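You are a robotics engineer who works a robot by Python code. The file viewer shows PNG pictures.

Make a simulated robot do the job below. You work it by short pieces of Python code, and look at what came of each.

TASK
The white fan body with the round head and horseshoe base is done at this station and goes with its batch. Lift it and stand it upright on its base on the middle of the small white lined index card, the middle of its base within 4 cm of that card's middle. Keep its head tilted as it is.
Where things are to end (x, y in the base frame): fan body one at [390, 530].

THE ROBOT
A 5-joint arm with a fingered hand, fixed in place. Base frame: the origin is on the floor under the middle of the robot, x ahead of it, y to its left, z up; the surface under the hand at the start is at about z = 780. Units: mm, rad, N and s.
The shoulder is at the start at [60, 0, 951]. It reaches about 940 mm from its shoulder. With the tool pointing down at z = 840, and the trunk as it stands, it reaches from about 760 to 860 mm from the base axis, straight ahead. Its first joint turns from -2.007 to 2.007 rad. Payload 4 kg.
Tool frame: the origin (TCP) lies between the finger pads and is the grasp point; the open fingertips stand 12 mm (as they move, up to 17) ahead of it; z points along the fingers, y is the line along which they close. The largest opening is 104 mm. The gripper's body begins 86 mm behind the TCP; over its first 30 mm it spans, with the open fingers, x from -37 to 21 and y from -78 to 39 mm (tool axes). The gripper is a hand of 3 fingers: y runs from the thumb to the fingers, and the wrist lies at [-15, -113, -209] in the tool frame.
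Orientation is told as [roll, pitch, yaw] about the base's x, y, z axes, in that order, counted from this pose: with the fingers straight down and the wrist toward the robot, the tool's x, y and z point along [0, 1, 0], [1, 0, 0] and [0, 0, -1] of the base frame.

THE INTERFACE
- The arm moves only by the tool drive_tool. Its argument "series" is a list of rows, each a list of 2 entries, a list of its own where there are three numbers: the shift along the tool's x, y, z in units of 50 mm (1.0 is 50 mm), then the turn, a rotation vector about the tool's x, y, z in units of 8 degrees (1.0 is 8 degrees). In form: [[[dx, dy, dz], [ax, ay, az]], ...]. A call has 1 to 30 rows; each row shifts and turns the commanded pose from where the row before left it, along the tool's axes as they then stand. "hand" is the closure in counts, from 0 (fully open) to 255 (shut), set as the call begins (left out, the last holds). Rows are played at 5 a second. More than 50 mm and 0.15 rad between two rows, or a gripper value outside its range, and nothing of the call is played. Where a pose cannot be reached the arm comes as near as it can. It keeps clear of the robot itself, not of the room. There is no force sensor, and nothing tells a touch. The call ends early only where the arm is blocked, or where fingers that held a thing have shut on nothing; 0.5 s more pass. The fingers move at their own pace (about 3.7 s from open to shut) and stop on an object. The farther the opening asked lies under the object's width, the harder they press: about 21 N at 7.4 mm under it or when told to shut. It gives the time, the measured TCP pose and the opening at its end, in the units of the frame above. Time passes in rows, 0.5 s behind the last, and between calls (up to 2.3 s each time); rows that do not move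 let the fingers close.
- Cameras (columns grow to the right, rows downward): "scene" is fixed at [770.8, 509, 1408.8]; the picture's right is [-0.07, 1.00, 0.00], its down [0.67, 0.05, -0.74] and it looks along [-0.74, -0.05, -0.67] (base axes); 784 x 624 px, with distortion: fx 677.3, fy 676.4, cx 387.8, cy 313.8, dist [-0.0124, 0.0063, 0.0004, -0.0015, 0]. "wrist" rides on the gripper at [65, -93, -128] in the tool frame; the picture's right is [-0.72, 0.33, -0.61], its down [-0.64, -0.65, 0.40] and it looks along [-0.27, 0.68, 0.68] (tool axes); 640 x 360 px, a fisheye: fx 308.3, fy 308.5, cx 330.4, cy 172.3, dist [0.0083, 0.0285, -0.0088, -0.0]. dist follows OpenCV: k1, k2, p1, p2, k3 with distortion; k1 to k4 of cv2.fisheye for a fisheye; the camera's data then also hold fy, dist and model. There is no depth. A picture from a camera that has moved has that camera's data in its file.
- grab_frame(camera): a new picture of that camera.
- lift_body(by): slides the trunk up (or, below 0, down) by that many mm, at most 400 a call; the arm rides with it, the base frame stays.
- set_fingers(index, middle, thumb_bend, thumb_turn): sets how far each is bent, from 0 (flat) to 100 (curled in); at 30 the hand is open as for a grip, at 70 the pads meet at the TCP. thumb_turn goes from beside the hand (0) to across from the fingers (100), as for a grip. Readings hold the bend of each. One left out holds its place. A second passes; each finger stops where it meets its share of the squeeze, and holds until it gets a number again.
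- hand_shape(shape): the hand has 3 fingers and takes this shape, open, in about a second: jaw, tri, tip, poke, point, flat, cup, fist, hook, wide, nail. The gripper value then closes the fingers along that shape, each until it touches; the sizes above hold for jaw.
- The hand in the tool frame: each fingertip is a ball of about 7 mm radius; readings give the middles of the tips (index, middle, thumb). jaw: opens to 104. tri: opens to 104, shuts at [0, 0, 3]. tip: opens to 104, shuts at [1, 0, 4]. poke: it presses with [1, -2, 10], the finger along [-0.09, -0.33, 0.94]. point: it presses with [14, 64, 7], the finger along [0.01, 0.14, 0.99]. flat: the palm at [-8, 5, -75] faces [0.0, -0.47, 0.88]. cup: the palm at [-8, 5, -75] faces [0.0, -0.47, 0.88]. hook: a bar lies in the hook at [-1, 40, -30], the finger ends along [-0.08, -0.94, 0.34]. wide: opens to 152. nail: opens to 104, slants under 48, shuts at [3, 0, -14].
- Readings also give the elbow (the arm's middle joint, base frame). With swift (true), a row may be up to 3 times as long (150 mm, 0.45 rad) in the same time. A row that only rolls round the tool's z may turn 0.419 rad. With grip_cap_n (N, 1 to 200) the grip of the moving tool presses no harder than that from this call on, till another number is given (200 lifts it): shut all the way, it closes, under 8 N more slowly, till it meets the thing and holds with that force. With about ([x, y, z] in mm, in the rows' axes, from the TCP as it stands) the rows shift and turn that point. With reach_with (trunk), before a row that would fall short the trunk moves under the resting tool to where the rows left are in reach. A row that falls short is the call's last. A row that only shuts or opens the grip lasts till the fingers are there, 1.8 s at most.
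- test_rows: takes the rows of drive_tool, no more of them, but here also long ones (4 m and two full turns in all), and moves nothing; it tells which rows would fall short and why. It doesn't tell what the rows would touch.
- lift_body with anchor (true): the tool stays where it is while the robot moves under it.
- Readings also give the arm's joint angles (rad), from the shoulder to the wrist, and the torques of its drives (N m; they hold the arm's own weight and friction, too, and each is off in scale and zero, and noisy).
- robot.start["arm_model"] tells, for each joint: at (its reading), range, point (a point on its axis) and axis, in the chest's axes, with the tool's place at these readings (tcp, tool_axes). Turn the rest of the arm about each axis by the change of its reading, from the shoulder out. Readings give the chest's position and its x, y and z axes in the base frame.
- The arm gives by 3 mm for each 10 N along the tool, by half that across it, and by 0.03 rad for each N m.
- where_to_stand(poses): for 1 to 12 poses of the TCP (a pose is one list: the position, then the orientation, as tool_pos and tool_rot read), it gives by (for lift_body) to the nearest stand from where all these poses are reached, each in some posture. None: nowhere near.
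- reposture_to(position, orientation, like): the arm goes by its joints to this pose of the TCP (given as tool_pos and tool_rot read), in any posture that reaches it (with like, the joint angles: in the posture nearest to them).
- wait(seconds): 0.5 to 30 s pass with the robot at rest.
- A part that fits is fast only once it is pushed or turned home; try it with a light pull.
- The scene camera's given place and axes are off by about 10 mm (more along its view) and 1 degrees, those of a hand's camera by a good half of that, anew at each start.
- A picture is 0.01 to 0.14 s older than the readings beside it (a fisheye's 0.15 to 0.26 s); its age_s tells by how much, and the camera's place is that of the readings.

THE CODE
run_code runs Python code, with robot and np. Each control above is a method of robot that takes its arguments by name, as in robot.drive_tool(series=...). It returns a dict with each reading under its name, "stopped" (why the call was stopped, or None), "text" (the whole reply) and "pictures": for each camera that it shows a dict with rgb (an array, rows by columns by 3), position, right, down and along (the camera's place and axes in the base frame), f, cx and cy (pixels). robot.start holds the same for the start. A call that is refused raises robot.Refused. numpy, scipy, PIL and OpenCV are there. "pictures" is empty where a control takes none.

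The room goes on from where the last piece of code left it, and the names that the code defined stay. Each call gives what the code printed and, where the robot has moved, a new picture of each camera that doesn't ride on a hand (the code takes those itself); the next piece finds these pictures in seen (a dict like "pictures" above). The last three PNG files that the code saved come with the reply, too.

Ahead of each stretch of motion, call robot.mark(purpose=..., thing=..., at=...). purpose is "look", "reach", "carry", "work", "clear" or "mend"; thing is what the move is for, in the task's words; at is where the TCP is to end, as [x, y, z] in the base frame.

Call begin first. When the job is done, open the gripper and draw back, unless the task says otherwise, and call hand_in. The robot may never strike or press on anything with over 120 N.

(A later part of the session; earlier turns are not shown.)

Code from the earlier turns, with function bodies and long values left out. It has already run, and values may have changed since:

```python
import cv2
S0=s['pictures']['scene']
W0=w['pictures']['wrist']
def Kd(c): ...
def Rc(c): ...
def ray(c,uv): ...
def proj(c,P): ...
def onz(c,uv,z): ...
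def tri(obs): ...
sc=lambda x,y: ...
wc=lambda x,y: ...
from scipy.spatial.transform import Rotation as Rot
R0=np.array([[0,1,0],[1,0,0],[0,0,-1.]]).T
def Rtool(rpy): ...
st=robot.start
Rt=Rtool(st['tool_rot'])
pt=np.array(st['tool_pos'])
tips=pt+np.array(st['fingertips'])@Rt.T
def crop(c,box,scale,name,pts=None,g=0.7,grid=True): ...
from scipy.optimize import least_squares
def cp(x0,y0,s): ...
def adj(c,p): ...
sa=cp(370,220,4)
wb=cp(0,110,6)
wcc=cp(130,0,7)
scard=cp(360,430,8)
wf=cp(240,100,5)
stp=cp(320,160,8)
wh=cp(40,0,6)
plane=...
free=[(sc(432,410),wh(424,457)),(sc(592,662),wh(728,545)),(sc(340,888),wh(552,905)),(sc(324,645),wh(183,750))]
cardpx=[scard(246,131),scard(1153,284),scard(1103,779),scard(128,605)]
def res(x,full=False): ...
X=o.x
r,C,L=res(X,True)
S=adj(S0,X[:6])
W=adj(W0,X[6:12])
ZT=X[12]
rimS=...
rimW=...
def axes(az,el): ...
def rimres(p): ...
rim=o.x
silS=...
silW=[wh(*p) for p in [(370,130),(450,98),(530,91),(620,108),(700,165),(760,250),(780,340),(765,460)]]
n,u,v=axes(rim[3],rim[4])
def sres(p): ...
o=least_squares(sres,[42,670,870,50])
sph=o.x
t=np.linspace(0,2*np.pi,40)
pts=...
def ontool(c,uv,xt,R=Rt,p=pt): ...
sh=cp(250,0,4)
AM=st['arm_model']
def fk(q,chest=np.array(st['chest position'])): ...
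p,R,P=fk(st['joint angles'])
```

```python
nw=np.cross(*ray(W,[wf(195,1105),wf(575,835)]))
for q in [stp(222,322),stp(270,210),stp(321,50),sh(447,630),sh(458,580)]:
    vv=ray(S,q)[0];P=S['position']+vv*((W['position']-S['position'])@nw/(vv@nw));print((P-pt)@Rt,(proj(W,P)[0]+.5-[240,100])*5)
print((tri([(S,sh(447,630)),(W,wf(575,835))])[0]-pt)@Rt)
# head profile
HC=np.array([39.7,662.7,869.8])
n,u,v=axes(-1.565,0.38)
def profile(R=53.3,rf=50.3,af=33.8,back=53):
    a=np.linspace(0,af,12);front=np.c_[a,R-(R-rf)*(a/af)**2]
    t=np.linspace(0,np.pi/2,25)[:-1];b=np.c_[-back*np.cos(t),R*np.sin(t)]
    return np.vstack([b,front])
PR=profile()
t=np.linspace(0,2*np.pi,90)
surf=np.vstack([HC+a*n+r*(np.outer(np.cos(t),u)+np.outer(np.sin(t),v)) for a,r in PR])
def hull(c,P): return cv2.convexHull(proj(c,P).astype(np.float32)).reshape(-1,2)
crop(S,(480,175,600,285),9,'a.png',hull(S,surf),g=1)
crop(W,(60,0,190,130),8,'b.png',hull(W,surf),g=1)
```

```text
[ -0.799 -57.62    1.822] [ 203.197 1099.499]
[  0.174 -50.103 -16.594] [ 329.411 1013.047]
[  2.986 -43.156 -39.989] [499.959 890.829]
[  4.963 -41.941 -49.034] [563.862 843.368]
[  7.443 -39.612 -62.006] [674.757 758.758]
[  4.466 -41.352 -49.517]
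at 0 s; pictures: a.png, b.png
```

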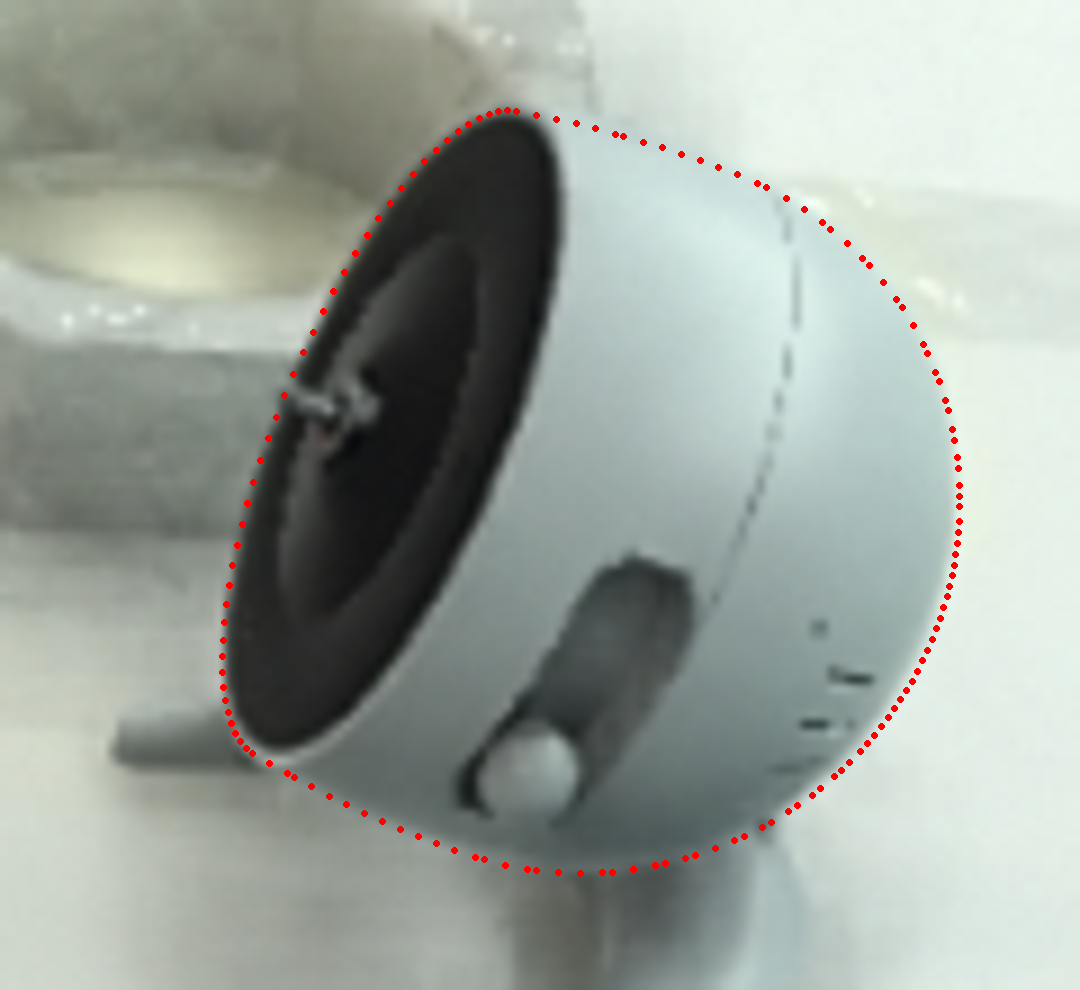

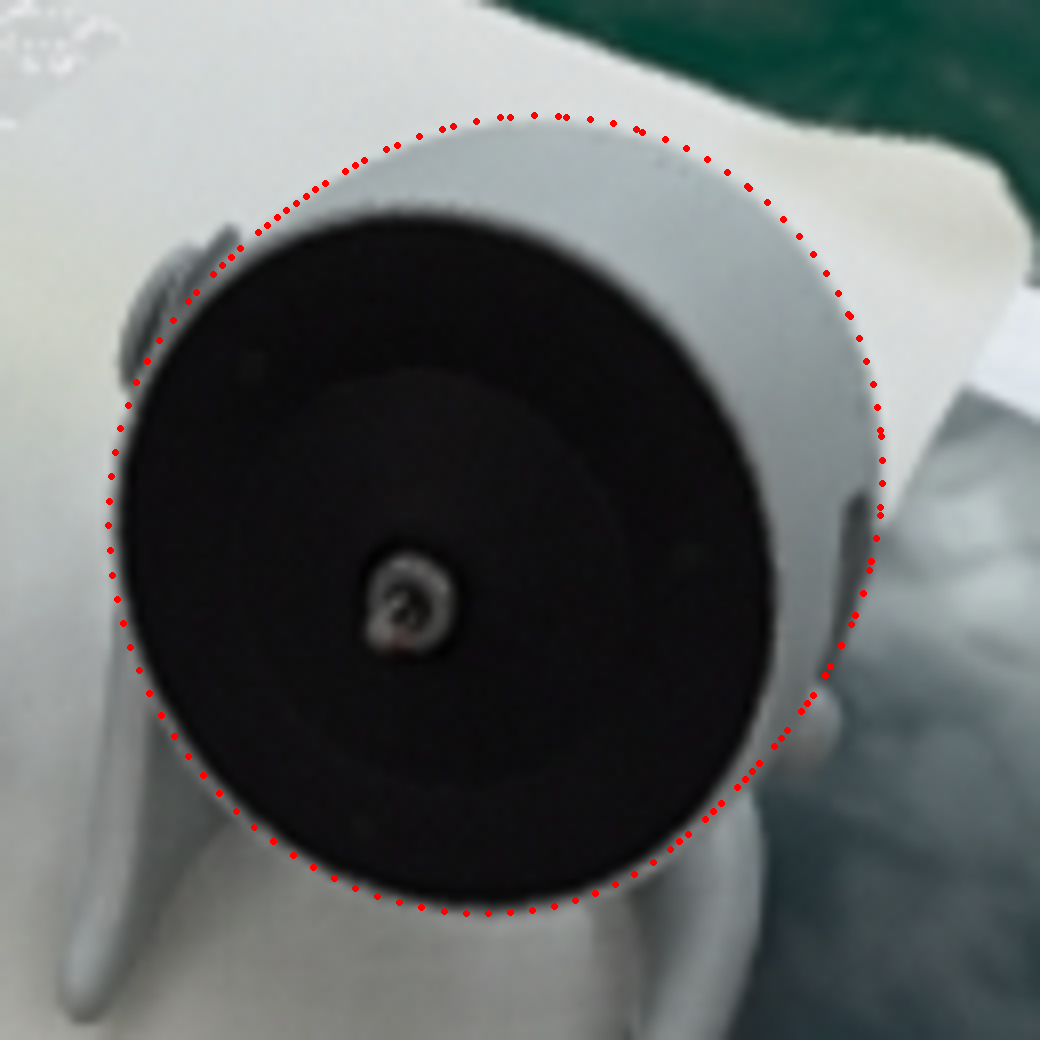

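```python
poly=np.vstack([PR,[[33.8,29],[43,6],[52,2],[52,0]]])
polyc=np.vstack([poly,(poly*[1,-1])[::-1]]).astype(np.float32)
def sdf(P):
    d=np.atleast_2d(P)-HC;a=d@n;r=np.linalg.norm(d-np.outer(a,n),axis=1)
    return np.array([-cv2.pointPolygonTest(polyc,(float(i),float(j)),True) for i,j in zip(a,r)])
def nrm(P):
    g=np.array([sdf(P+e*.7)[0]-sdf(P-e*.7)[0] for e in np.eye(3)]);return g/np.linalg.norm(g)
def chain(l,k=6):
    l=np.array(l,float);return np.vstack([np.linspace(l[i],l[i+1],k,endpoint=False) for i in range(len(l)-1)]+[l[-1:]])
TH=chain([[0,-58.2,1.9,7],[.5,-49.8,-19,7.5],[4.5,-41.5,-49.5,9],[8,-38,-70,14]])
MI=chain([[-11,58.9,4.7,7],[-11,65,-15,7],[-11,63,-43,8],[-11,34,-81,9]])
IX=chain([[6.4,57.8,2.6,7],[7,64,-17,7],[8,62,-44,8],[9,33,-82,9]])
PALM=np.array([[x,y,z,0] for x in(-25,-8,10) for y,z in((28,-76),(13,-73),(5,-75),(-10,-82),(-25,-85))],float)
def swing(C,piv,ang):
    D=C.copy();c,s=np.cos(ang),np.sin(ang);y=C[:,1]-piv[0];z=C[:,2]-piv[1]
    D[:,1]=piv[0]+c*y+s*z;D[:,2]=piv[1]-s*y+c*z;return D
SH=np.array([59.8,0.6]);AT=np.array([0,.602,.799]);AT/=np.linalg.norm(AT);WT=np.array([-15.05,-113.5,-209.25])
def Rpose(az,pitch,roll):
    # roll axis pitched forward from straight down by pitch
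    return Rot.from_euler('z',az).as_matrix()@Rot.from_euler('y',np.arcsin(AT[1])-pitch).as_matrix()@R0@Rot.from_rotvec(AT*roll).as_matrix()
def pose(p,pitch,roll,pt_tool=np.zeros(3)):
    az=np.arctan2(p[1]-SH[1],p[0]-SH[0])
    for _ in range(40):
        R=Rpose(az,pitch,roll);w=p+R@(WT-pt_tool);e=np.arctan2(w[1]-SH[1],w[0]-SH[0])-az;az+=.6*e
    R=Rpose(az,pitch,roll)
    return p-R@pt_tool,R,az
KN=np.array([94.2,649.9,864.0]);BC=np.array([40.5,650.])
def evalg(p,R,verbose=True,extra=0):
    out=[]
    for C,piv,sg in((TH,(-32.5,-68),-1),(IX,(33,-72),1),(MI,(33,-72),1)):
        lo,hi=-.3,.5
        for _ in range(12):
            m=(lo+hi)/2;D=swing(C,piv,sg*m);Pw=p+D[:,:3]@R.T;d=sdf(Pw)-D[:,3]
            if d.min()>0: hi=m
            else: lo=m
        i=d.argmin();N=nrm(Pw[i]);cpt=Pw[i]-N*D[i,3]
        out.append((cpt,N,i,D[0,1],(np.linalg.norm(Pw-KN,axis=1)-D[:,3]-7).min(),Pw[0]))
    f=(out[1][0]+out[2][0])/2;Nf=out[1][1]+out[2][1];Nf/=np.linalg.norm(Nf);L=f-out[0][0];L/=np.linalg.norm(L)
    a1=np.degrees(np.arccos(-L@out[0][1]));a2=np.degrees(np.arccos(L@Nf))
    print('  ang %.0f %.0f'%(a1,a2),'idx',[o[2] for o in out],'tipy',np.round([o[3] for o in out]),'knob %.1f'%min(out[1][4],out[2][4]),'palm %.1f'%sdf(p+PALM[:,:3]@R.T).min(),'ax',np.round([(o[0]-HC)@n for o in out]),'tipw',np.round(out[1][5]),np.round(out[0][5]))
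print(pose(pt,np.radians(37),0.016)[1].T)
for pitch in(0,8,16):
  for roll in(80,90,100):
    for zc in(0,8,15):
        p,R,az=pose(HC+n*4,np.radians(pitch),np.radians(roll),np.array([-1,0,zc]));print(pitch,roll,zc,end='');evalg(p,R)
print(R.T)
```

```text
[[-0.933  0.359  0.01 ]
 [ 0.359  0.933  0.   ]
 [-0.009  0.003 -1.   ]]
0 80 0  ang 18 14 idx [np.int64(7), np.int64(0), np.int64(0)] tipy [-72.  61.  60.] knob 5.4 palm 20.1 ax [ 26. -20.  -7.] tipw [ 86. 673. 833.] [-14. 652. 918.]
0 80 8  ang 21 18 idx [np.int64(6), np.int64(0), np.int64(0)] tipy [-67.  61.  60.] knob 5.9 palm 27.9 ax [ 26. -19.  -5.] tipw [ 91. 674. 840.] [ -7. 653. 920.]
0 80 15  ang 23 22 idx [np.int64(4), np.int64(0), np.int64(0)] tipy [-63.  60.  59.] knob 3.7 palm 34.7 ax [ 26. -17.  -3.] tipw [ 94. 674. 846.] [ -1. 654. 921.]
0 90 0  ang 15 13 idx [np.int64(7), np.int64(0), np.int64(0)] tipy [-70.  61.  59.] knob 2.0 palm 18.5 ax [ 21. -14.  -0.] tipw [ 88. 665. 833.] [-14. 661. 917.]
0 90 8  ang 18 18 idx [np.int64(6), np.int64(0), np.int64(0)] tipy [-66.  60.  59.] knob 2.9 palm 26.1 ax [ 22. -11.   3.] tipw [ 92. 665. 840.] [ -7. 661. 918.]
0 90 15  ang 20 20 idx [np.int64(4), np.int64(0), np.int64(0)] tipy [-62.  59.  59.] knob 1.3 palm 32.9 ax [22. -9.  5.] tipw [ 95. 664. 846.] [ -1. 661. 920.]
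0 100 0  ang 14 15 idx [np.int64(8), np.int64(0), np.int64(0)] tipy [-69.  60.  59.] knob 3.5 palm 16.3 ax [18. -7.  6.] tipw [ 88. 657. 834.] [-12. 670. 916.]
0 100 8  ang 15 17 idx [np.int64(6), np.int64(0), np.int64(0)] tipy [-65.  60.  59.] knob 3.9 palm 24.1 ax [18. -4. 10.] tipw [ 92. 656. 840.] [ -6. 669. 917.]
0 100 15  ang 18 19 idx [np.int64(4), np.int64(0), np.int64(0)] tipy [-61.  59.  59.] knob 1.1 palm 30.9 ax [17. -1. 13.] tipw [ 95. 655. 846.] [  1. 668. 919.]
8 80 0  ang 23 16 idx [np.int64(8), np.int64(0), np.int64(0)] tipy [-75.  62.  60.] knob 6.5 palm 19.0 ax [ 33. -24. -11.] tipw [ 87. 679. 836.] [-16. 645. 920.]
8 80 8  ang 22 19 idx [np.int64(6), np.int64(0), np.int64(0)] tipy [-70.  61.  60.] knob 7.1 palm 26.6 ax [ 34. -21.  -9.] tipw [ 91. 678. 842.] [ -9. 646. 921.]
8 80 15  ang 24 24 idx [np.int64(5), np.int64(0), np.int64(0)] tipy [-66.  60.  59.] knob 5.0 palm 33.3 ax [ 34. -19.  -6.] tipw [ 94. 677. 848.] [ -3. 647. 922.]
8 90 0  ang 20 16 idx [np.int64(8), np.int64(0), np.int64(0)] tipy [-73.  61.  60.] knob 2.7 palm 16.9 ax [ 29. -17.  -5.] tipw [ 88. 670. 835.] [-15. 655. 919.]
8 90 8  ang 20 19 idx [np.int64(6), np.int64(0), np.int64(0)] tipy [-68.  61.  60.] knob 3.6 palm 24.5 ax [ 30. -14.  -2.] tipw [ 92. 669. 841.] [ -8. 655. 920.]
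8 90 15  ang 23 23 idx [np.int64(5), np.int64(0), np.int64(0)] tipy [-64.  59.  59.] knob 2.1 palm 31.2 ax [ 30. -11.   1.] tipw [ 95. 668. 847.] [ -2. 654. 922.]
8 100 0  ang 16 17 idx [np.int64(8), np.int64(0), np.int64(0)] tipy [-72.  61.  59.] knob 4.3 palm 16.2 ax [ 26. -11.   1.] tipw [ 88. 662. 834.] [-14. 664. 919.]
8 100 8  ang 16 18 idx [np.int64(6), np.int64(0), np.int64(0)] tipy [-67.  60.  59.] knob 4.7 palm 24.0 ax [25. -7.  5.] tipw [ 92. 660. 840.] [ -7. 663. 920.]
8 100 15  ang 21 24 idx [np.int64(6), np.int64(0), np.int64(0)] tipy [-63.  59.  59.] knob 2.3 palm 30.9 ax [28. -4.  9.] tipw [ 95. 659. 846.] [ -1. 661. 922.]
16 80 0  ang 40 16 idx [np.int64(8), np.int64(0), np.int64(0)] tipy [-74.  62.  61.] knob 7.7 palm 17.4 ax [ 34. -27. -15.] tipw [ 87. 683. 839.] [-15. 639. 916.]
16 80 8  ang 41 17 idx [np.int64(5), np.int64(0), np.int64(0)] tipy [-68.  61.  60.] knob 8.3 palm 25.0 ax [ 34. -23. -12.] tipw [ 91. 682. 845.] [ -8. 640. 917.]
16 80 15  ang 33 18 idx [np.int64(2), np.int64(0), np.int64(0)] tipy [-64.  60.  59.] knob 6.4 palm 31.6 ax [ 34. -20.  -9.] tipw [ 94. 680. 851.] [ -3. 640. 919.]
16 90 0  ang 17 17 idx [np.int64(8), np.int64(0), np.int64(0)] tipy [-76.  61.  60.] knob 3.6 palm 16.0 ax [ 34. -21. -10.] tipw [ 88. 675. 837.] [-17. 647. 921.]
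16 90 8  ang 19 19 idx [np.int64(6), np.int64(0), np.int64(0)] tipy [-70.  61.  60.] knob 4.3 palm 23.9 ax [ 34. -17.  -6.] tipw [ 93. 673. 843.] [-10. 647. 921.]
16 90 15  ang 19 23 idx [np.int64(4), np.int64(0), np.int64(0)] tipy [-66.  60.  59.] knob 3.1 palm 30.8 ax [ 34. -14.  -2.] tipw [ 96. 671. 849.] [ -3. 647. 922.]
16 100 0  ang 15 20 idx [np.int64(9), np.int64(0), np.int64(0)] tipy [-76.  61.  60.] knob 5.2 palm 17.7 ax [ 34. -15.  -5.] tipw [ 88. 668. 835.] [-15. 656. 924.]
16 100 8  ang 16 22 idx [np.int64(7), np.int64(0), np.int64(0)] tipy [-70.  60.  60.] knob 5.7 palm 25.0 ax [ 34. -11.  -0.] tipw [ 92. 665. 841.] [ -8. 655. 923.]
16 100 15  ang 19 25 idx [np.int64(6), np.int64(0), np.int64(0)] tipy [-66.  59.  59.] knob 3.6 palm 31.5 ax [34. -7.  4.] tipw [ 95. 662. 846.] [ -2. 654. 924.]
[[ 0.204  0.941  0.271]
 [ 0.787  0.007 -0.617]
 [-0.582  0.339 -0.739]]
at 0 s; pictures: none, as the robot has not moved
```

```python
for pitch,roll in((0,80),(0,85),(0,90),(0,100),(0,110),(0,120),(5,110),(5,120),(0,-80),(0,-90),(0,-100)):
    for zc in(-5,-10):
      for ax in (0,7):
        p,R,az=pose(HC+n*ax,np.radians(pitch),np.radians(roll),np.array([-1,0,zc]));print(pitch,roll,zc,ax,end='');evalg(p,R)
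    w=p+R@WT;print('wrist',w,np.linalg.norm(w-[59.8,.6,951.6]))
```

```text
0 80 -5 0  ang 19 12 idx [np.int64(9), np.int64(0), np.int64(0)] tipy [-76.  59.  59.] knob 7.0 palm 14.9 ax [ 21. -25. -11.] tipw [ 81. 677. 828.] [-19. 655. 918.]
0 80 -5 7  ang 19 15 idx [np.int64(9), np.int64(0), np.int64(0)] tipy [-75.  62.  60.] knob 3.2 palm 15.6 ax [ 28. -19.  -5.] tipw [ 84. 671. 830.] [-18. 648. 919.]
0 80 -10 0  ang 20 13 idx [np.int64(11), np.int64(0), np.int64(0)] tipy [-81.  58.  57.] knob 5.9 palm 10.1 ax [ 20. -26. -12.] tipw [ 77. 676. 825.] [-24. 654. 920.]
0 80 -10 7  ang 18 13 idx [np.int64(10), np.int64(0), np.int64(0)] tipy [-80.  62.  59.] knob 2.2 palm 10.8 ax [ 27. -20.  -6.] tipw [ 81. 670. 826.] [-23. 647. 920.]
wrist [  70.829  646.91  1099.833] 663.1829125970285
0 85 -5 0  ang 18 12 idx [np.int64(9), np.int64(0), np.int64(0)] tipy [-75.  59.  59.] knob 3.8 palm 13.5 ax [ 19. -22.  -8.] tipw [ 82. 673. 828.] [-19. 660. 917.]
0 85 -5 7  ang 17 16 idx [np.int64(9), np.int64(0), np.int64(0)] tipy [-74.  62.  59.] knob 1.4 palm 15.0 ax [ 26. -16.  -2.] tipw [ 85. 667. 830.] [-19. 653. 918.]
0 85 -10 0  ang 18 13 idx [np.int64(11), np.int64(0), np.int64(0)] tipy [-81.  58.  57.] knob 2.4 palm 8.8 ax [ 19. -23.  -9.] tipw [ 78. 673. 825.] [-24. 659. 919.]
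0 85 -10 7  ang 16 13 idx [np.int64(10), np.int64(0), np.int64(0)] tipy [-79.  61.  58.] knob 0.4 palm 10.2 ax [ 25. -17.  -3.] tipw [ 81. 667. 826.] [-23. 653. 920.]
wrist [  69.917  644.276 1099.833] 660.6017487440073
0 90 -5 0  ang 16 12 idx [np.int64(9), np.int64(0), np.int64(0)] tipy [-75.  59.  59.] knob 1.8 palm 12.7 ax [ 17. -19.  -5.] tipw [ 83. 669. 828.] [-19. 665. 916.]
0 90 -5 7  ang 16 16 idx [np.int64(9), np.int64(0), np.int64(0)] tipy [-73.  62.  59.] knob 1.3 palm 14.2 ax [ 24. -13.   1.] tipw [ 85. 663. 830.] [-18. 658. 917.]
0 90 -10 0  ang 17 13 idx [np.int64(11), np.int64(0), np.int64(0)] tipy [-80.  59.  57.] knob -0.0 palm 8.1 ax [ 17. -20.  -7.] tipw [ 79. 670. 825.] [-24. 665. 918.]
0 90 -10 7  ang 14 13 idx [np.int64(10), np.int64(0), np.int64(0)] tipy [-78.  61.  58.] knob 0.3 palm 9.4 ax [ 24. -14.  -0.] tipw [ 82. 663. 827.] [-23. 658. 919.]
wrist [  68.788  641.741 1099.833] 658.1149312187986
0 100 -5 0  ang 13 12 idx [np.int64(9), np.int64(0), np.int64(0)] tipy [-74.  59.  59.] knob 2.5 palm 10.7 ax [ 14. -13.   0.] tipw [ 84. 662. 828.] [-17. 675. 915.]
0 100 -5 7  ang 13 15 idx [np.int64(9), np.int64(0), np.int64(0)] tipy [-73.  61.  58.] knob 2.0 palm 12.6 ax [20. -7.  7.] tipw [ 85. 655. 831.] [-17. 668. 916.]
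0 100 -10 0  ang 15 13 idx [np.int64(11), np.int64(0), np.int64(0)] tipy [-79.  59.  57.] knob 0.4 palm 6.1 ax [ 15. -15.  -2.] tipw [ 80. 663. 825.] [-22. 675. 917.]
0 100 -10 7  ang 14 15 idx [np.int64(11), np.int64(0), np.int64(0)] tipy [-77.  60.  57.] knob 1.2 palm 7.7 ax [21. -8.  5.] tipw [ 81. 656. 827.] [-22. 669. 918.]
wrist [  65.921  637.031 1099.833] 653.4942823389961
0 110 -5 0  ang 11 12 idx [np.int64(9), np.int64(0), np.int64(0)] tipy [-73.  59.  59.] knob 1.1 palm 9.1 ax [11. -7.  6.] tipw [ 83. 655. 828.] [-14. 684. 914.]
0 110 -5 7  ang 11 13 idx [np.int64(9), np.int64(0), np.int64(0)] tipy [-72.  60.  59.] knob 2.8 palm 14.8 ax [17. -0. 13.] tipw [ 83. 648. 831.] [-14. 677. 916.]
0 110 -10 0  ang 13 12 idx [np.int64(11), np.int64(0), np.int64(0)] tipy [-78.  59.  58.] knob 0.1 palm 4.5 ax [12. -9.  3.] tipw [ 79. 656. 825.] [-19. 685. 916.]
0 110 -10 7  ang 10 13 idx [np.int64(10), np.int64(0), np.int64(0)] tipy [-77.  59.  57.] knob 1.7 palm 10.2 ax [17. -3. 10.] tipw [ 80. 649. 827.] [-18. 679. 917.]
wrist [  62.326  632.902 1099.833] 649.4500541096509
0 120 -5 0  ang 10 11 idx [np.int64(9), np.int64(0), np.int64(0)] tipy [-72.  59.  59.] knob 4.3 palm 11.4 ax [ 8. -1. 11.] tipw [ 81. 647. 828.] [-10. 692. 913.]
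0 120 -5 7  ang 11 11 idx [np.int64(9), np.int64(0), np.int64(0)] tipy [-72.  59.  59.] knob 8.6 palm 13.1 ax [15.  6. 18.] tipw [ 81. 641. 831.] [ -9. 686. 915.]
0 120 -10 0  ang 11 11 idx [np.int64(11), np.int64(0), np.int64(0)] tipy [-77.  59.  58.] knob 3.1 palm 7.1 ax [10. -4.  8.] tipw [ 77. 650. 825.] [-14. 695. 915.]
0 120 -10 7  ang 9 10 idx [np.int64(10), np.int64(0), np.int64(0)] tipy [-76.  59.  57.] knob 7.4 palm 8.4 ax [15.  3. 14.] tipw [ 78. 643. 827.] [-14. 688. 917.]
wrist [  58.116  629.456 1099.833] 646.0923998809337
5 110 -5 0  ang 15 15 idx [np.int64(10), np.int64(0), np.int64(0)] tipy [-74.  59.  59.] knob 1.6 palm 10.2 ax [ 18. -10.   2.] tipw [ 83. 658. 828.] [-15. 680. 917.]
5 110 -5 7  ang 12 15 idx [np.int64(9), np.int64(0), np.int64(0)] tipy [-73.  60.  58.] knob 2.9 palm 14.0 ax [22. -3.  9.] tipw [ 84. 651. 830.] [-14. 673. 918.]
5 110 -10 0  ang 18 17 idx [np.int64(13), np.int64(0), np.int64(0)] tipy [-81.  59.  57.] knob -0.2 palm 6.4 ax [ 20. -13.  -1.] tipw [ 79. 660. 824.] [-20. 681. 921.]
5 110 -10 7  ang 13 16 idx [np.int64(11), np.int64(0), np.int64(0)] tipy [-78.  60.  57.] knob 1.9 palm 9.5 ax [24. -6.  6.] tipw [ 80. 653. 826.] [-19. 675. 921.]
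wrist [  62.247  613.168 1096.945] 629.5799790569986
5 120 -5 0  ang 13 14 idx [np.int64(10), np.int64(0), np.int64(0)] tipy [-74.  59.  59.] knob 4.5 palm 10.2 ax [15. -4.  7.] tipw [ 81. 651. 827.] [-10. 689. 917.]
5 120 -5 7  ang 10 13 idx [np.int64(9), np.int64(0), np.int64(0)] tipy [-72.  60.  59.] knob 8.3 palm 13.4 ax [19.  2. 13.] tipw [ 81. 645. 830.] [-10. 682. 918.]
5 120 -10 0  ang 17 18 idx [np.int64(14), np.int64(0), np.int64(0)] tipy [-80.  59.  58.] knob 2.6 palm 6.1 ax [21. -7.  3.] tipw [ 77. 654. 824.] [-15. 691. 922.]
5 120 -10 7  ang 11 15 idx [np.int64(11), np.int64(0), np.int64(0)] tipy [-78.  59.  57.] knob 7.3 palm 8.5 ax [22. -1. 10.] tipw [ 78. 647. 826.] [-14. 684. 921.]
wrist [  58.169  609.735 1096.632] 626.1652899476519
0 -80 -5 0  ang 22 15 idx [np.int64(10), np.int64(0), np.int64(0)] tipy [-80.  59.  59.] knob 90.8 palm 14.4 ax [ 28. -11. -26.] tipw [ -4. 660. 828.] [100. 656. 922.]
0 -80 -5 7  ang 19 19 idx [np.int64(10), np.int64(0), np.int64(0)] tipy [-78.  61.  62.] knob 90.8 palm 15.2 ax [ 34.  -5. -20.] tipw [ -5. 653. 831.] [ 99. 649. 922.]
0 -80 -10 0  ang 27 20 idx [np.int64(15), np.int64(0), np.int64(0)] tipy [-89.  59.  57.] knob 88.3 palm 9.6 ax [ 31. -12. -27.] tipw [ -0. 659. 825.] [105. 655. 930.]
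0 -80 -10 7  ang 17 20 idx [np.int64(13), np.int64(0), np.int64(0)] tipy [-85.  60.  61.] knob 88.7 palm 10.4 ax [ 34.  -6. -21.] tipw [ -2. 653. 827.] [104. 649. 927.]
wrist [  12.1    673.203 1099.833] 690.3931000944823
0 -90 -5 0  ang 21 18 idx [np.int64(11), np.int64(0), np.int64(0)] tipy [-78.  59.  59.] knob 89.3 palm 12.0 ax [ 26.  -5. -20.] tipw [ -3. 652. 828.] [ 99. 666. 920.]
0 -90 -5 7  ang 18 19 idx [np.int64(10), np.int64(0), np.int64(0)] tipy [-76.  60.  61.] knob 88.8 palm 13.3 ax [ 31.   1. -14.] tipw [ -3. 645. 831.] [ 99. 660. 920.]
0 -90 -10 0  ang 26 22 idx [np.int64(16), np.int64(0), np.int64(0)] tipy [-89.  59.  57.] knob 87.1 palm 7.3 ax [ 31.  -7. -21.] tipw [  1. 652. 825.] [105. 667. 930.]
0 -90 -10 7  ang 17 22 idx [np.int64(14), np.int64(0), np.int64(0)] tipy [-84.  59.  60.] knob 86.7 palm 8.4 ax [ 34.  -0. -15.] tipw [  1. 646. 827.] [104. 660. 927.]
wrist [   9.515  668.012 1099.833] 685.5220837953852
0 -100 -5 0  ang 18 18 idx [np.int64(11), np.int64(0), np.int64(0)] tipy [-76.  59.  59.] knob 87.1 palm 9.5 ax [ 24.   1. -14.] tipw [ -0. 645. 828.] [ 97. 677. 918.]
0 -100 -5 7  ang 15 17 idx [np.int64(10), np.int64(0), np.int64(0)] tipy [-74.  59.  60.] knob 86.5 palm 14.6 ax [28.  8. -7.] tipw [ -0. 638. 831.] [ 97. 670. 918.]
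0 -100 -10 0  ang 25 25 idx [np.int64(18), np.int64(0), np.int64(0)] tipy [-89.  59.  57.] knob 85.0 palm 4.7 ax [ 34.  -1. -16.] tipw [  3. 646. 825.] [103. 678. 930.]
0 -100 -10 7  ang 17 23 idx [np.int64(14), np.int64(0), np.int64(0)] tipy [-84.  58.  59.] knob 84.3 palm 10.0 ax [ 34.   6. -10.] tipw [  4. 639. 827.] [102. 671. 926.]
wrist [   7.903  662.488 1099.833] 680.2656581899946
at 0 s; pictures: none, as the robot has not moved
```

```python
PITCH=np.radians(1);ROLL=np.radians(127);GT=np.array([-1,6,-5.])
pg,Rg,azg=pose(HC+n*7,PITCH,ROLL,GT);print(pg,Rg.T,azg);evalg(pg,Rg)
for e in np.vstack([np.eye(3),-np.eye(3)])*4: print(e,end='');evalg(pg+e,Rg)
OPEN=np.vstack([swing(TH,(-32.5,-68),-.38),swing(IX,(33,-72),.36),swing(MI,(33,-72),.36),PALM]);print(OPEN[[0,19,38]])
for d in (0,20,40,60,80,100):
    Pw=pg-Rg[:,2]*d+OPEN[:,:3]@Rg.T;print(d,(sdf(Pw)-OPEN[:,3]).min(),(Pw[:,2]-OPEN[:,3]).min(),(np.linalg.norm(Pw-KN,axis=1)-OPEN[:,3]-7).min())
def rows_from(p0,Ra,poses):
    rows=[]
    for p,R in poses:
        rows.append([(Ra.T@(p-p0)/50).tolist(),(Rot.from_matrix(Ra.T@R).as_rotvec()/np.radians(8)).tolist()]);p0,Ra=p,R
    return rows
def ease(N,k=3):
    w=np.minimum(1,np.minimum(np.arange(1,N+1),np.arange(N,0,-1))/(k+1));return np.cumsum(w)/w.sum()
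ppre=pg-Rg[:,2]*95
c1=pt+(ppre-pt)*.4+[0,0,15];c2=ppre-Rg[:,2]*35
path=[]
for s in ease(21):
    P=(1-s)**3*pt+3*s*(1-s)**2*c1+3*s*s*(1-s)*c2+s**3*ppre
    p,R,az=pose(P,np.radians(37)*(1-s)+PITCH*s,.016*(1-s)+ROLL*s);path.append((p,R))
    Pw=p+OPEN[:,:3]@R.T;print(np.round(p),np.round(p+R@WT),round((sdf(Pw)-OPEN[:,3]).min()))
rows=rows_from(pt,Rt,path);print(np.linalg.norm(np.array(rows),axis=2).max(0))
print(robot.test_rows(series=rows+[[[0,0,.95],[0,0,0]]]*2)['text'])
```

```text
[ 34.055 661.642 872.11 ] [[ 0.594  0.805  0.014]
 [ 0.643 -0.464 -0.61 ]
 [-0.484  0.371 -0.792]] 1.580834227300349
  ang 9 5 idx [np.int64(7), np.int64(0), np.int64(0)] tipy [-63.  65.  66.] knob 12.4 palm 13.1 ax [ 6. 11. 22.] tipw [ 80. 636. 833.] [ -6. 691. 911.]
[4. 0. 0.]  ang 11 8 idx [np.int64(7), np.int64(0), np.int64(0)] tipy [-65.  63.  63.] knob 11.6 palm 15.2 ax [ 6.  9. 20.] tipw [ 82. 638. 833.] [ -3. 691. 913.]
[0. 4. 0.]  ang 9 7 idx [np.int64(7), np.int64(0), np.int64(0)] tipy [-61.  67.  68.] knob 9.2 palm 11.3 ax [ 3.  8. 19.] tipw [ 81. 639. 832.] [ -6. 694. 909.]
[0. 0. 4.]  ang 11 6 idx [np.int64(6), np.int64(0), np.int64(0)] tipy [-58.  68.  69.] knob 12.6 palm 15.9 ax [ 5. 13. 25.] tipw [ 82. 635. 836.] [ -4. 689. 910.]
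[-4. -0. -0.]  ang 10 4 idx [np.int64(7), np.int64(0), np.int64(2)] tipy [-60.  68.  68.] knob 13.3 palm 11.4 ax [ 6. 12. 27.] tipw [ 79. 634. 832.] [ -9. 690. 908.]
[-0. -4. -0.]  ang 10 7 idx [np.int64(8), np.int64(0), np.int64(0)] tipy [-65.  64.  64.] knob 15.6 palm 15.6 ax [13. 13. 24.] tipw [ 79. 633. 833.] [ -7. 687. 912.]
[-0. -0. -4.]  ang 8 8 idx [np.int64(9), np.int64(0), np.int64(0)] tipy [-69.  63.  62.] knob 12.3 palm 10.5 ax [11.  8. 18.] tipw [ 78. 638. 829.] [ -9. 692. 912.]
[[  0.    -82.294 -12.619   7.   ]
 [  6.4    82.49  -10.918   7.   ]
 [-11.     84.259  -9.341   7.   ]]
0 9.791372992077397 820.953479626666 22.055895356991456
20 18.573959052382442 836.798212004015 25.039924447309637
40 25.588154518044178 852.642944381364 31.58817670318195
60 37.46876747651305 868.4876767587131 44.58709763582278
80 52.01614339083426 884.3324091360621 60.74365634392203
100 68.02401227010682 900.1771415134111 78.41634226654514
[ 218.  481. 1018.] [ 195.  370. 1228.] 210
[ 213.  486. 1017.] [ 194.  377. 1228.] 206
[ 206.  494. 1015.] [ 192.  387. 1227.] 201
[ 196.  504. 1012.] [ 190.  401. 1227.] 192
[ 187.  515. 1009.] [ 186.  415. 1225.] 184
[ 177.  525. 1005.] [ 182.  428. 1224.] 175
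[ 167.  535. 1002.] [ 178.  442. 1221.] 165
[158. 545. 998.] [ 173.  456. 1219.] 156
[149. 555. 994.] [ 167.  469. 1216.] 146
[140. 565. 990.] [ 161.  482. 1213.] 137
[131. 574. 986.] [ 155.  495. 1210.] 127
[123. 583. 982.] [ 148.  508. 1207.] 117
[115. 592. 977.] [ 142.  520. 1203.] 108
[108. 599. 973.] [ 134.  532. 1200.] 99
[101. 606. 968.] [ 127.  543. 1197.] 91
[ 95. 612. 964.] [ 120.  554. 1194.] 83
[ 90. 618. 959.] [ 113.  565. 1190.] 76
[ 85. 622. 954.] [ 106.  574. 1187.] 70
[ 82. 624. 951.] [ 101.  581. 1185.] 67
[ 81. 626. 949.] [  98.  586. 1183.] 65
[ 80. 626. 947.] [  97.  588. 1182.] 65
[0.291 0.819]
every row is in reach
fingertips at the last pose, as now bent (base frame): [[73.0, 641.0, 835.0], [63.0, 628.0, 834.0], [-1.0, 695.0, 908.0]]
at 0 s; pictures: scene
```

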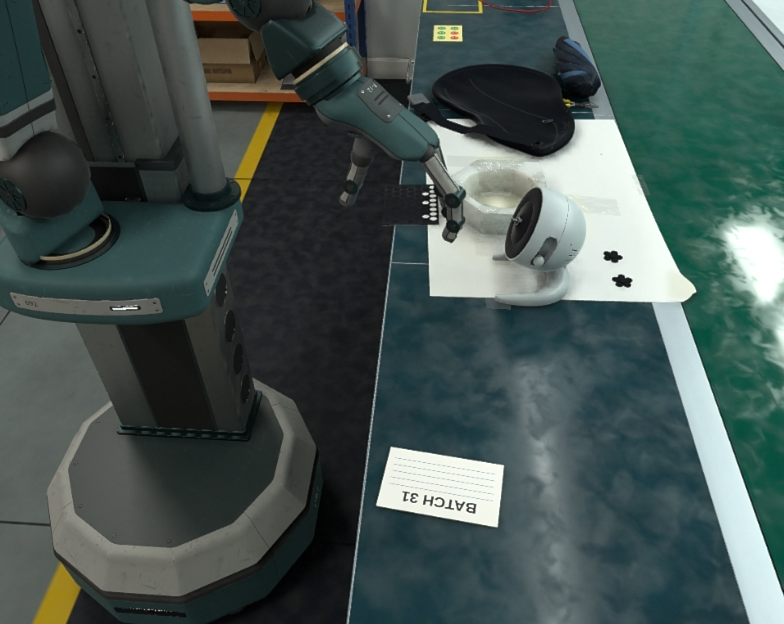

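```python
robot.mark(purpose='reach',thing='white fan body',at=pg.round().tolist())
r=robot.hand_shape(shape='wide');print(r['text'])
r1=robot.drive_tool(series=rows);print(r1['text'])
cmd=path[-1]
print('cmd',cmd[0],np.degrees(Rot.from_matrix(cmd[1].T@Rtool(r1['tool_rot'])).as_rotvec()))
g=robot.grab_frame(camera='wrist');W1=g['pictures']['wrist'];g1=robot.grab_frame(camera='scene');S1=g1['pictures']['scene']
def tipsw(r): return np.array(r['tool_pos'])+np.array(r['fingertips'])@Rtool(r['tool_rot']).T
W1a=adj(W1,X[6:12]);S1a=adj(S1,X[:6])
crop(W1a,(0,0,640,360),2,'a.png',np.vstack([hull(W1a,surf),proj(W1a,tipsw(r1))]))
crop(S1a,(420,80,660,320),5,'b.png',proj(S1a,tipsw(r1)),g=.9)
```

```text
time_s: 0.9
tool_pos: [220.2, 478.8, 1018.3]
tool_rot: [0.009, 0.0, 1.205]
width: 148.8
shape: wide
bend: [15.0, 18.0, 0.0, 100.0]
fingertips: [[6.3, 81.8, -12.4], [-11.7, 79.6, -10.5], [-0.8, -83.4, -14.1]]
joint angles: [-1.218, 0.005, 0.0, 1.845, 0.0, 0.646, 0.016]
joint torques: [-1.0, -9.92, -0.43, -7.65, 0.17, -0.74, 0.07]
elbow: [74.9, 37.2, 1290.2]
trunk travel left (down, up): [-464.0, 526.0]
chest position: [-0.2, 0.7, 951.5]
chest axes: [[1.0, 0.0, 0.0], [0.0, 1.0, -0.0002], [0.0, 0.0002, 1.0]]
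time_s: 5.7
tool_pos: [78.6, 626.0, 948.6]
tool_rot: [0.015, 0.654, -0.699]
width: 151.9
shape: wide
bend: [14.0, 16.0, 0.0, 100.0]
fingertips: [[6.1, 83.0, -15.7], [-11.4, 83.1, -13.3], [0.0, -84.3, -14.9]]
joint angles: [-1.511, 0.641, 0.0, 1.086, 0.0, 1.401, 2.218]
joint torques: [-0.49, -18.92, -0.78, -7.32, 0.21, -0.07, 0.06]
elbow: [72.9, 235.5, 1205.1]
joints allow a turn about the tool's z of: [0.0, 0.0]
trunk travel left (down, up): [-464.0, 526.0]
chest position: [-0.2, 1.0, 951.5]
chest axes: [[1.0, 0.0, 0.0], [0.0, 1.0, -0.0005], [0.0, 0.0005, 1.0]]
cmd [ 80.066 626.379 947.372] [-0.123 -0.114  0.043]
at 6 s; pictures: scene, a.png, b.png
```

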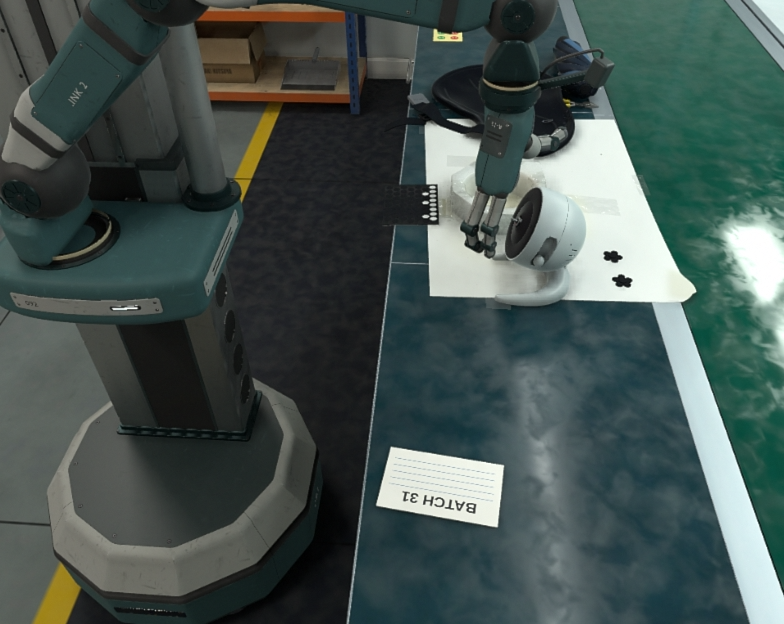

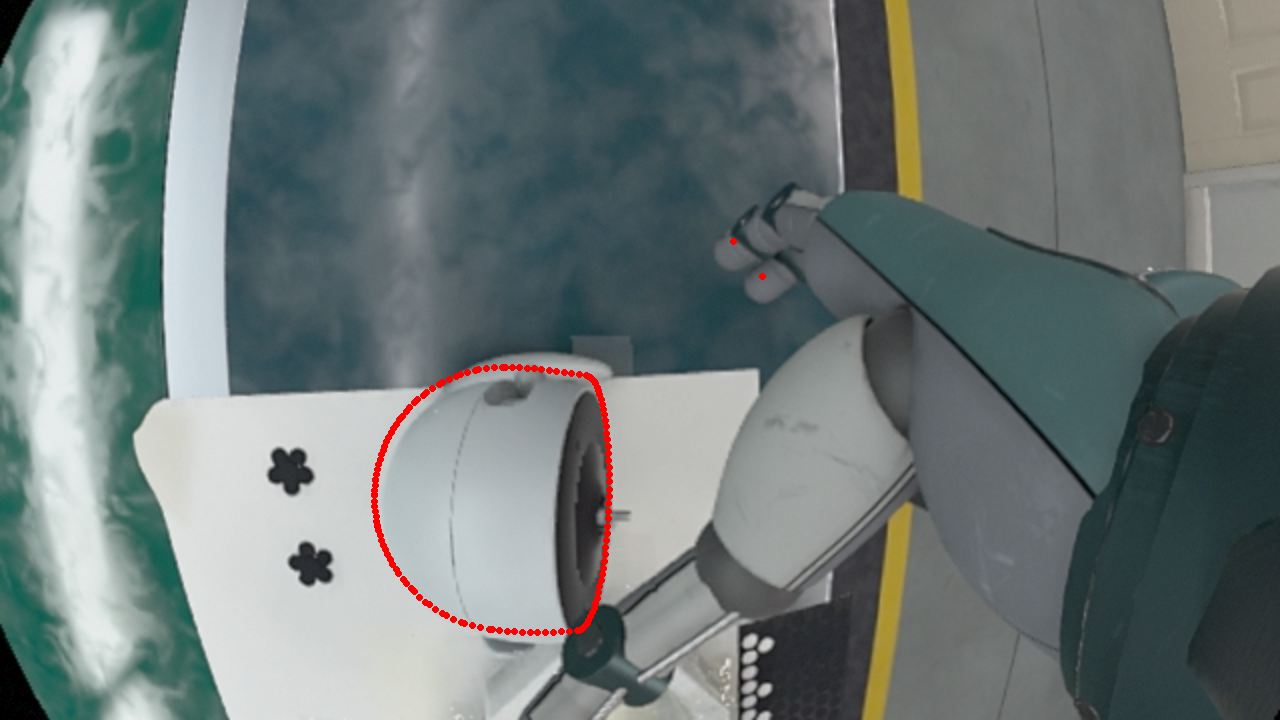

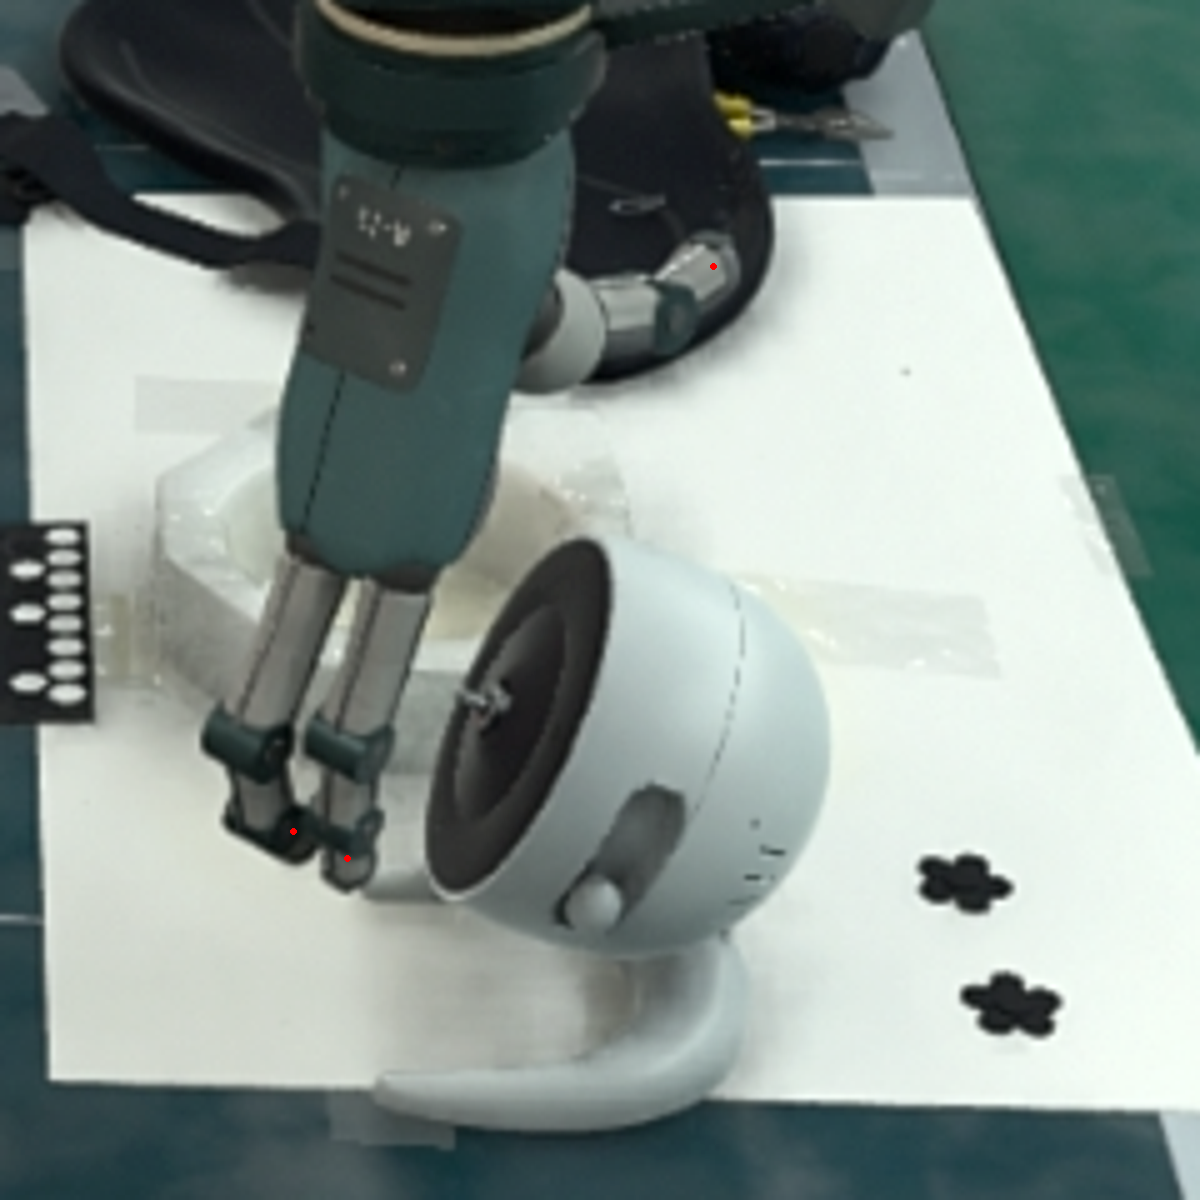

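```python
crop(W1,(170,155,340,335),7,'a.png',g=1)
crop(W1,(100,160,420,360),4,'b.png',g=.8)
R1=Rtool(r1['tool_rot']);p1=np.array(r1['tool_pos']);sb=cp(420,80,5)
for a,b in((sb(675,315),wc(590,642)),(sb(665,305),wc(618,660)),(sb(585,315),wc(745,570))):
    P,e=tri([(S1a,a),(W1a,b)]);print((P-p1)@R1,e)
print(OPEN[:19:3])
```

```text
[  5.502 -64.793 -27.924] [np.float64(0.10106745381894391), np.float64(0.10106745381912215)]
[  1.103 -65.819 -29.729] [np.float64(1.5764431654263336), np.float64(1.5764431654263025)]
[ -1.852 -47.545 -54.082] [np.float64(1.737047225562533), np.float64(1.7370472255624942)]
[[  0.    -82.294 -12.619   7.   ]
 [  0.25  -74.518 -20.766   7.25 ]
 [  0.5   -66.741 -28.912   7.5  ]
 [  2.5   -57.231 -41.535   8.25 ]
 [  4.5   -47.72  -54.158   9.   ]
 [  6.25  -42.293 -63.028  11.5  ]
 [  8.    -36.866 -71.897  14.   ]]
at 6 s; pictures: a.png, b.png
```

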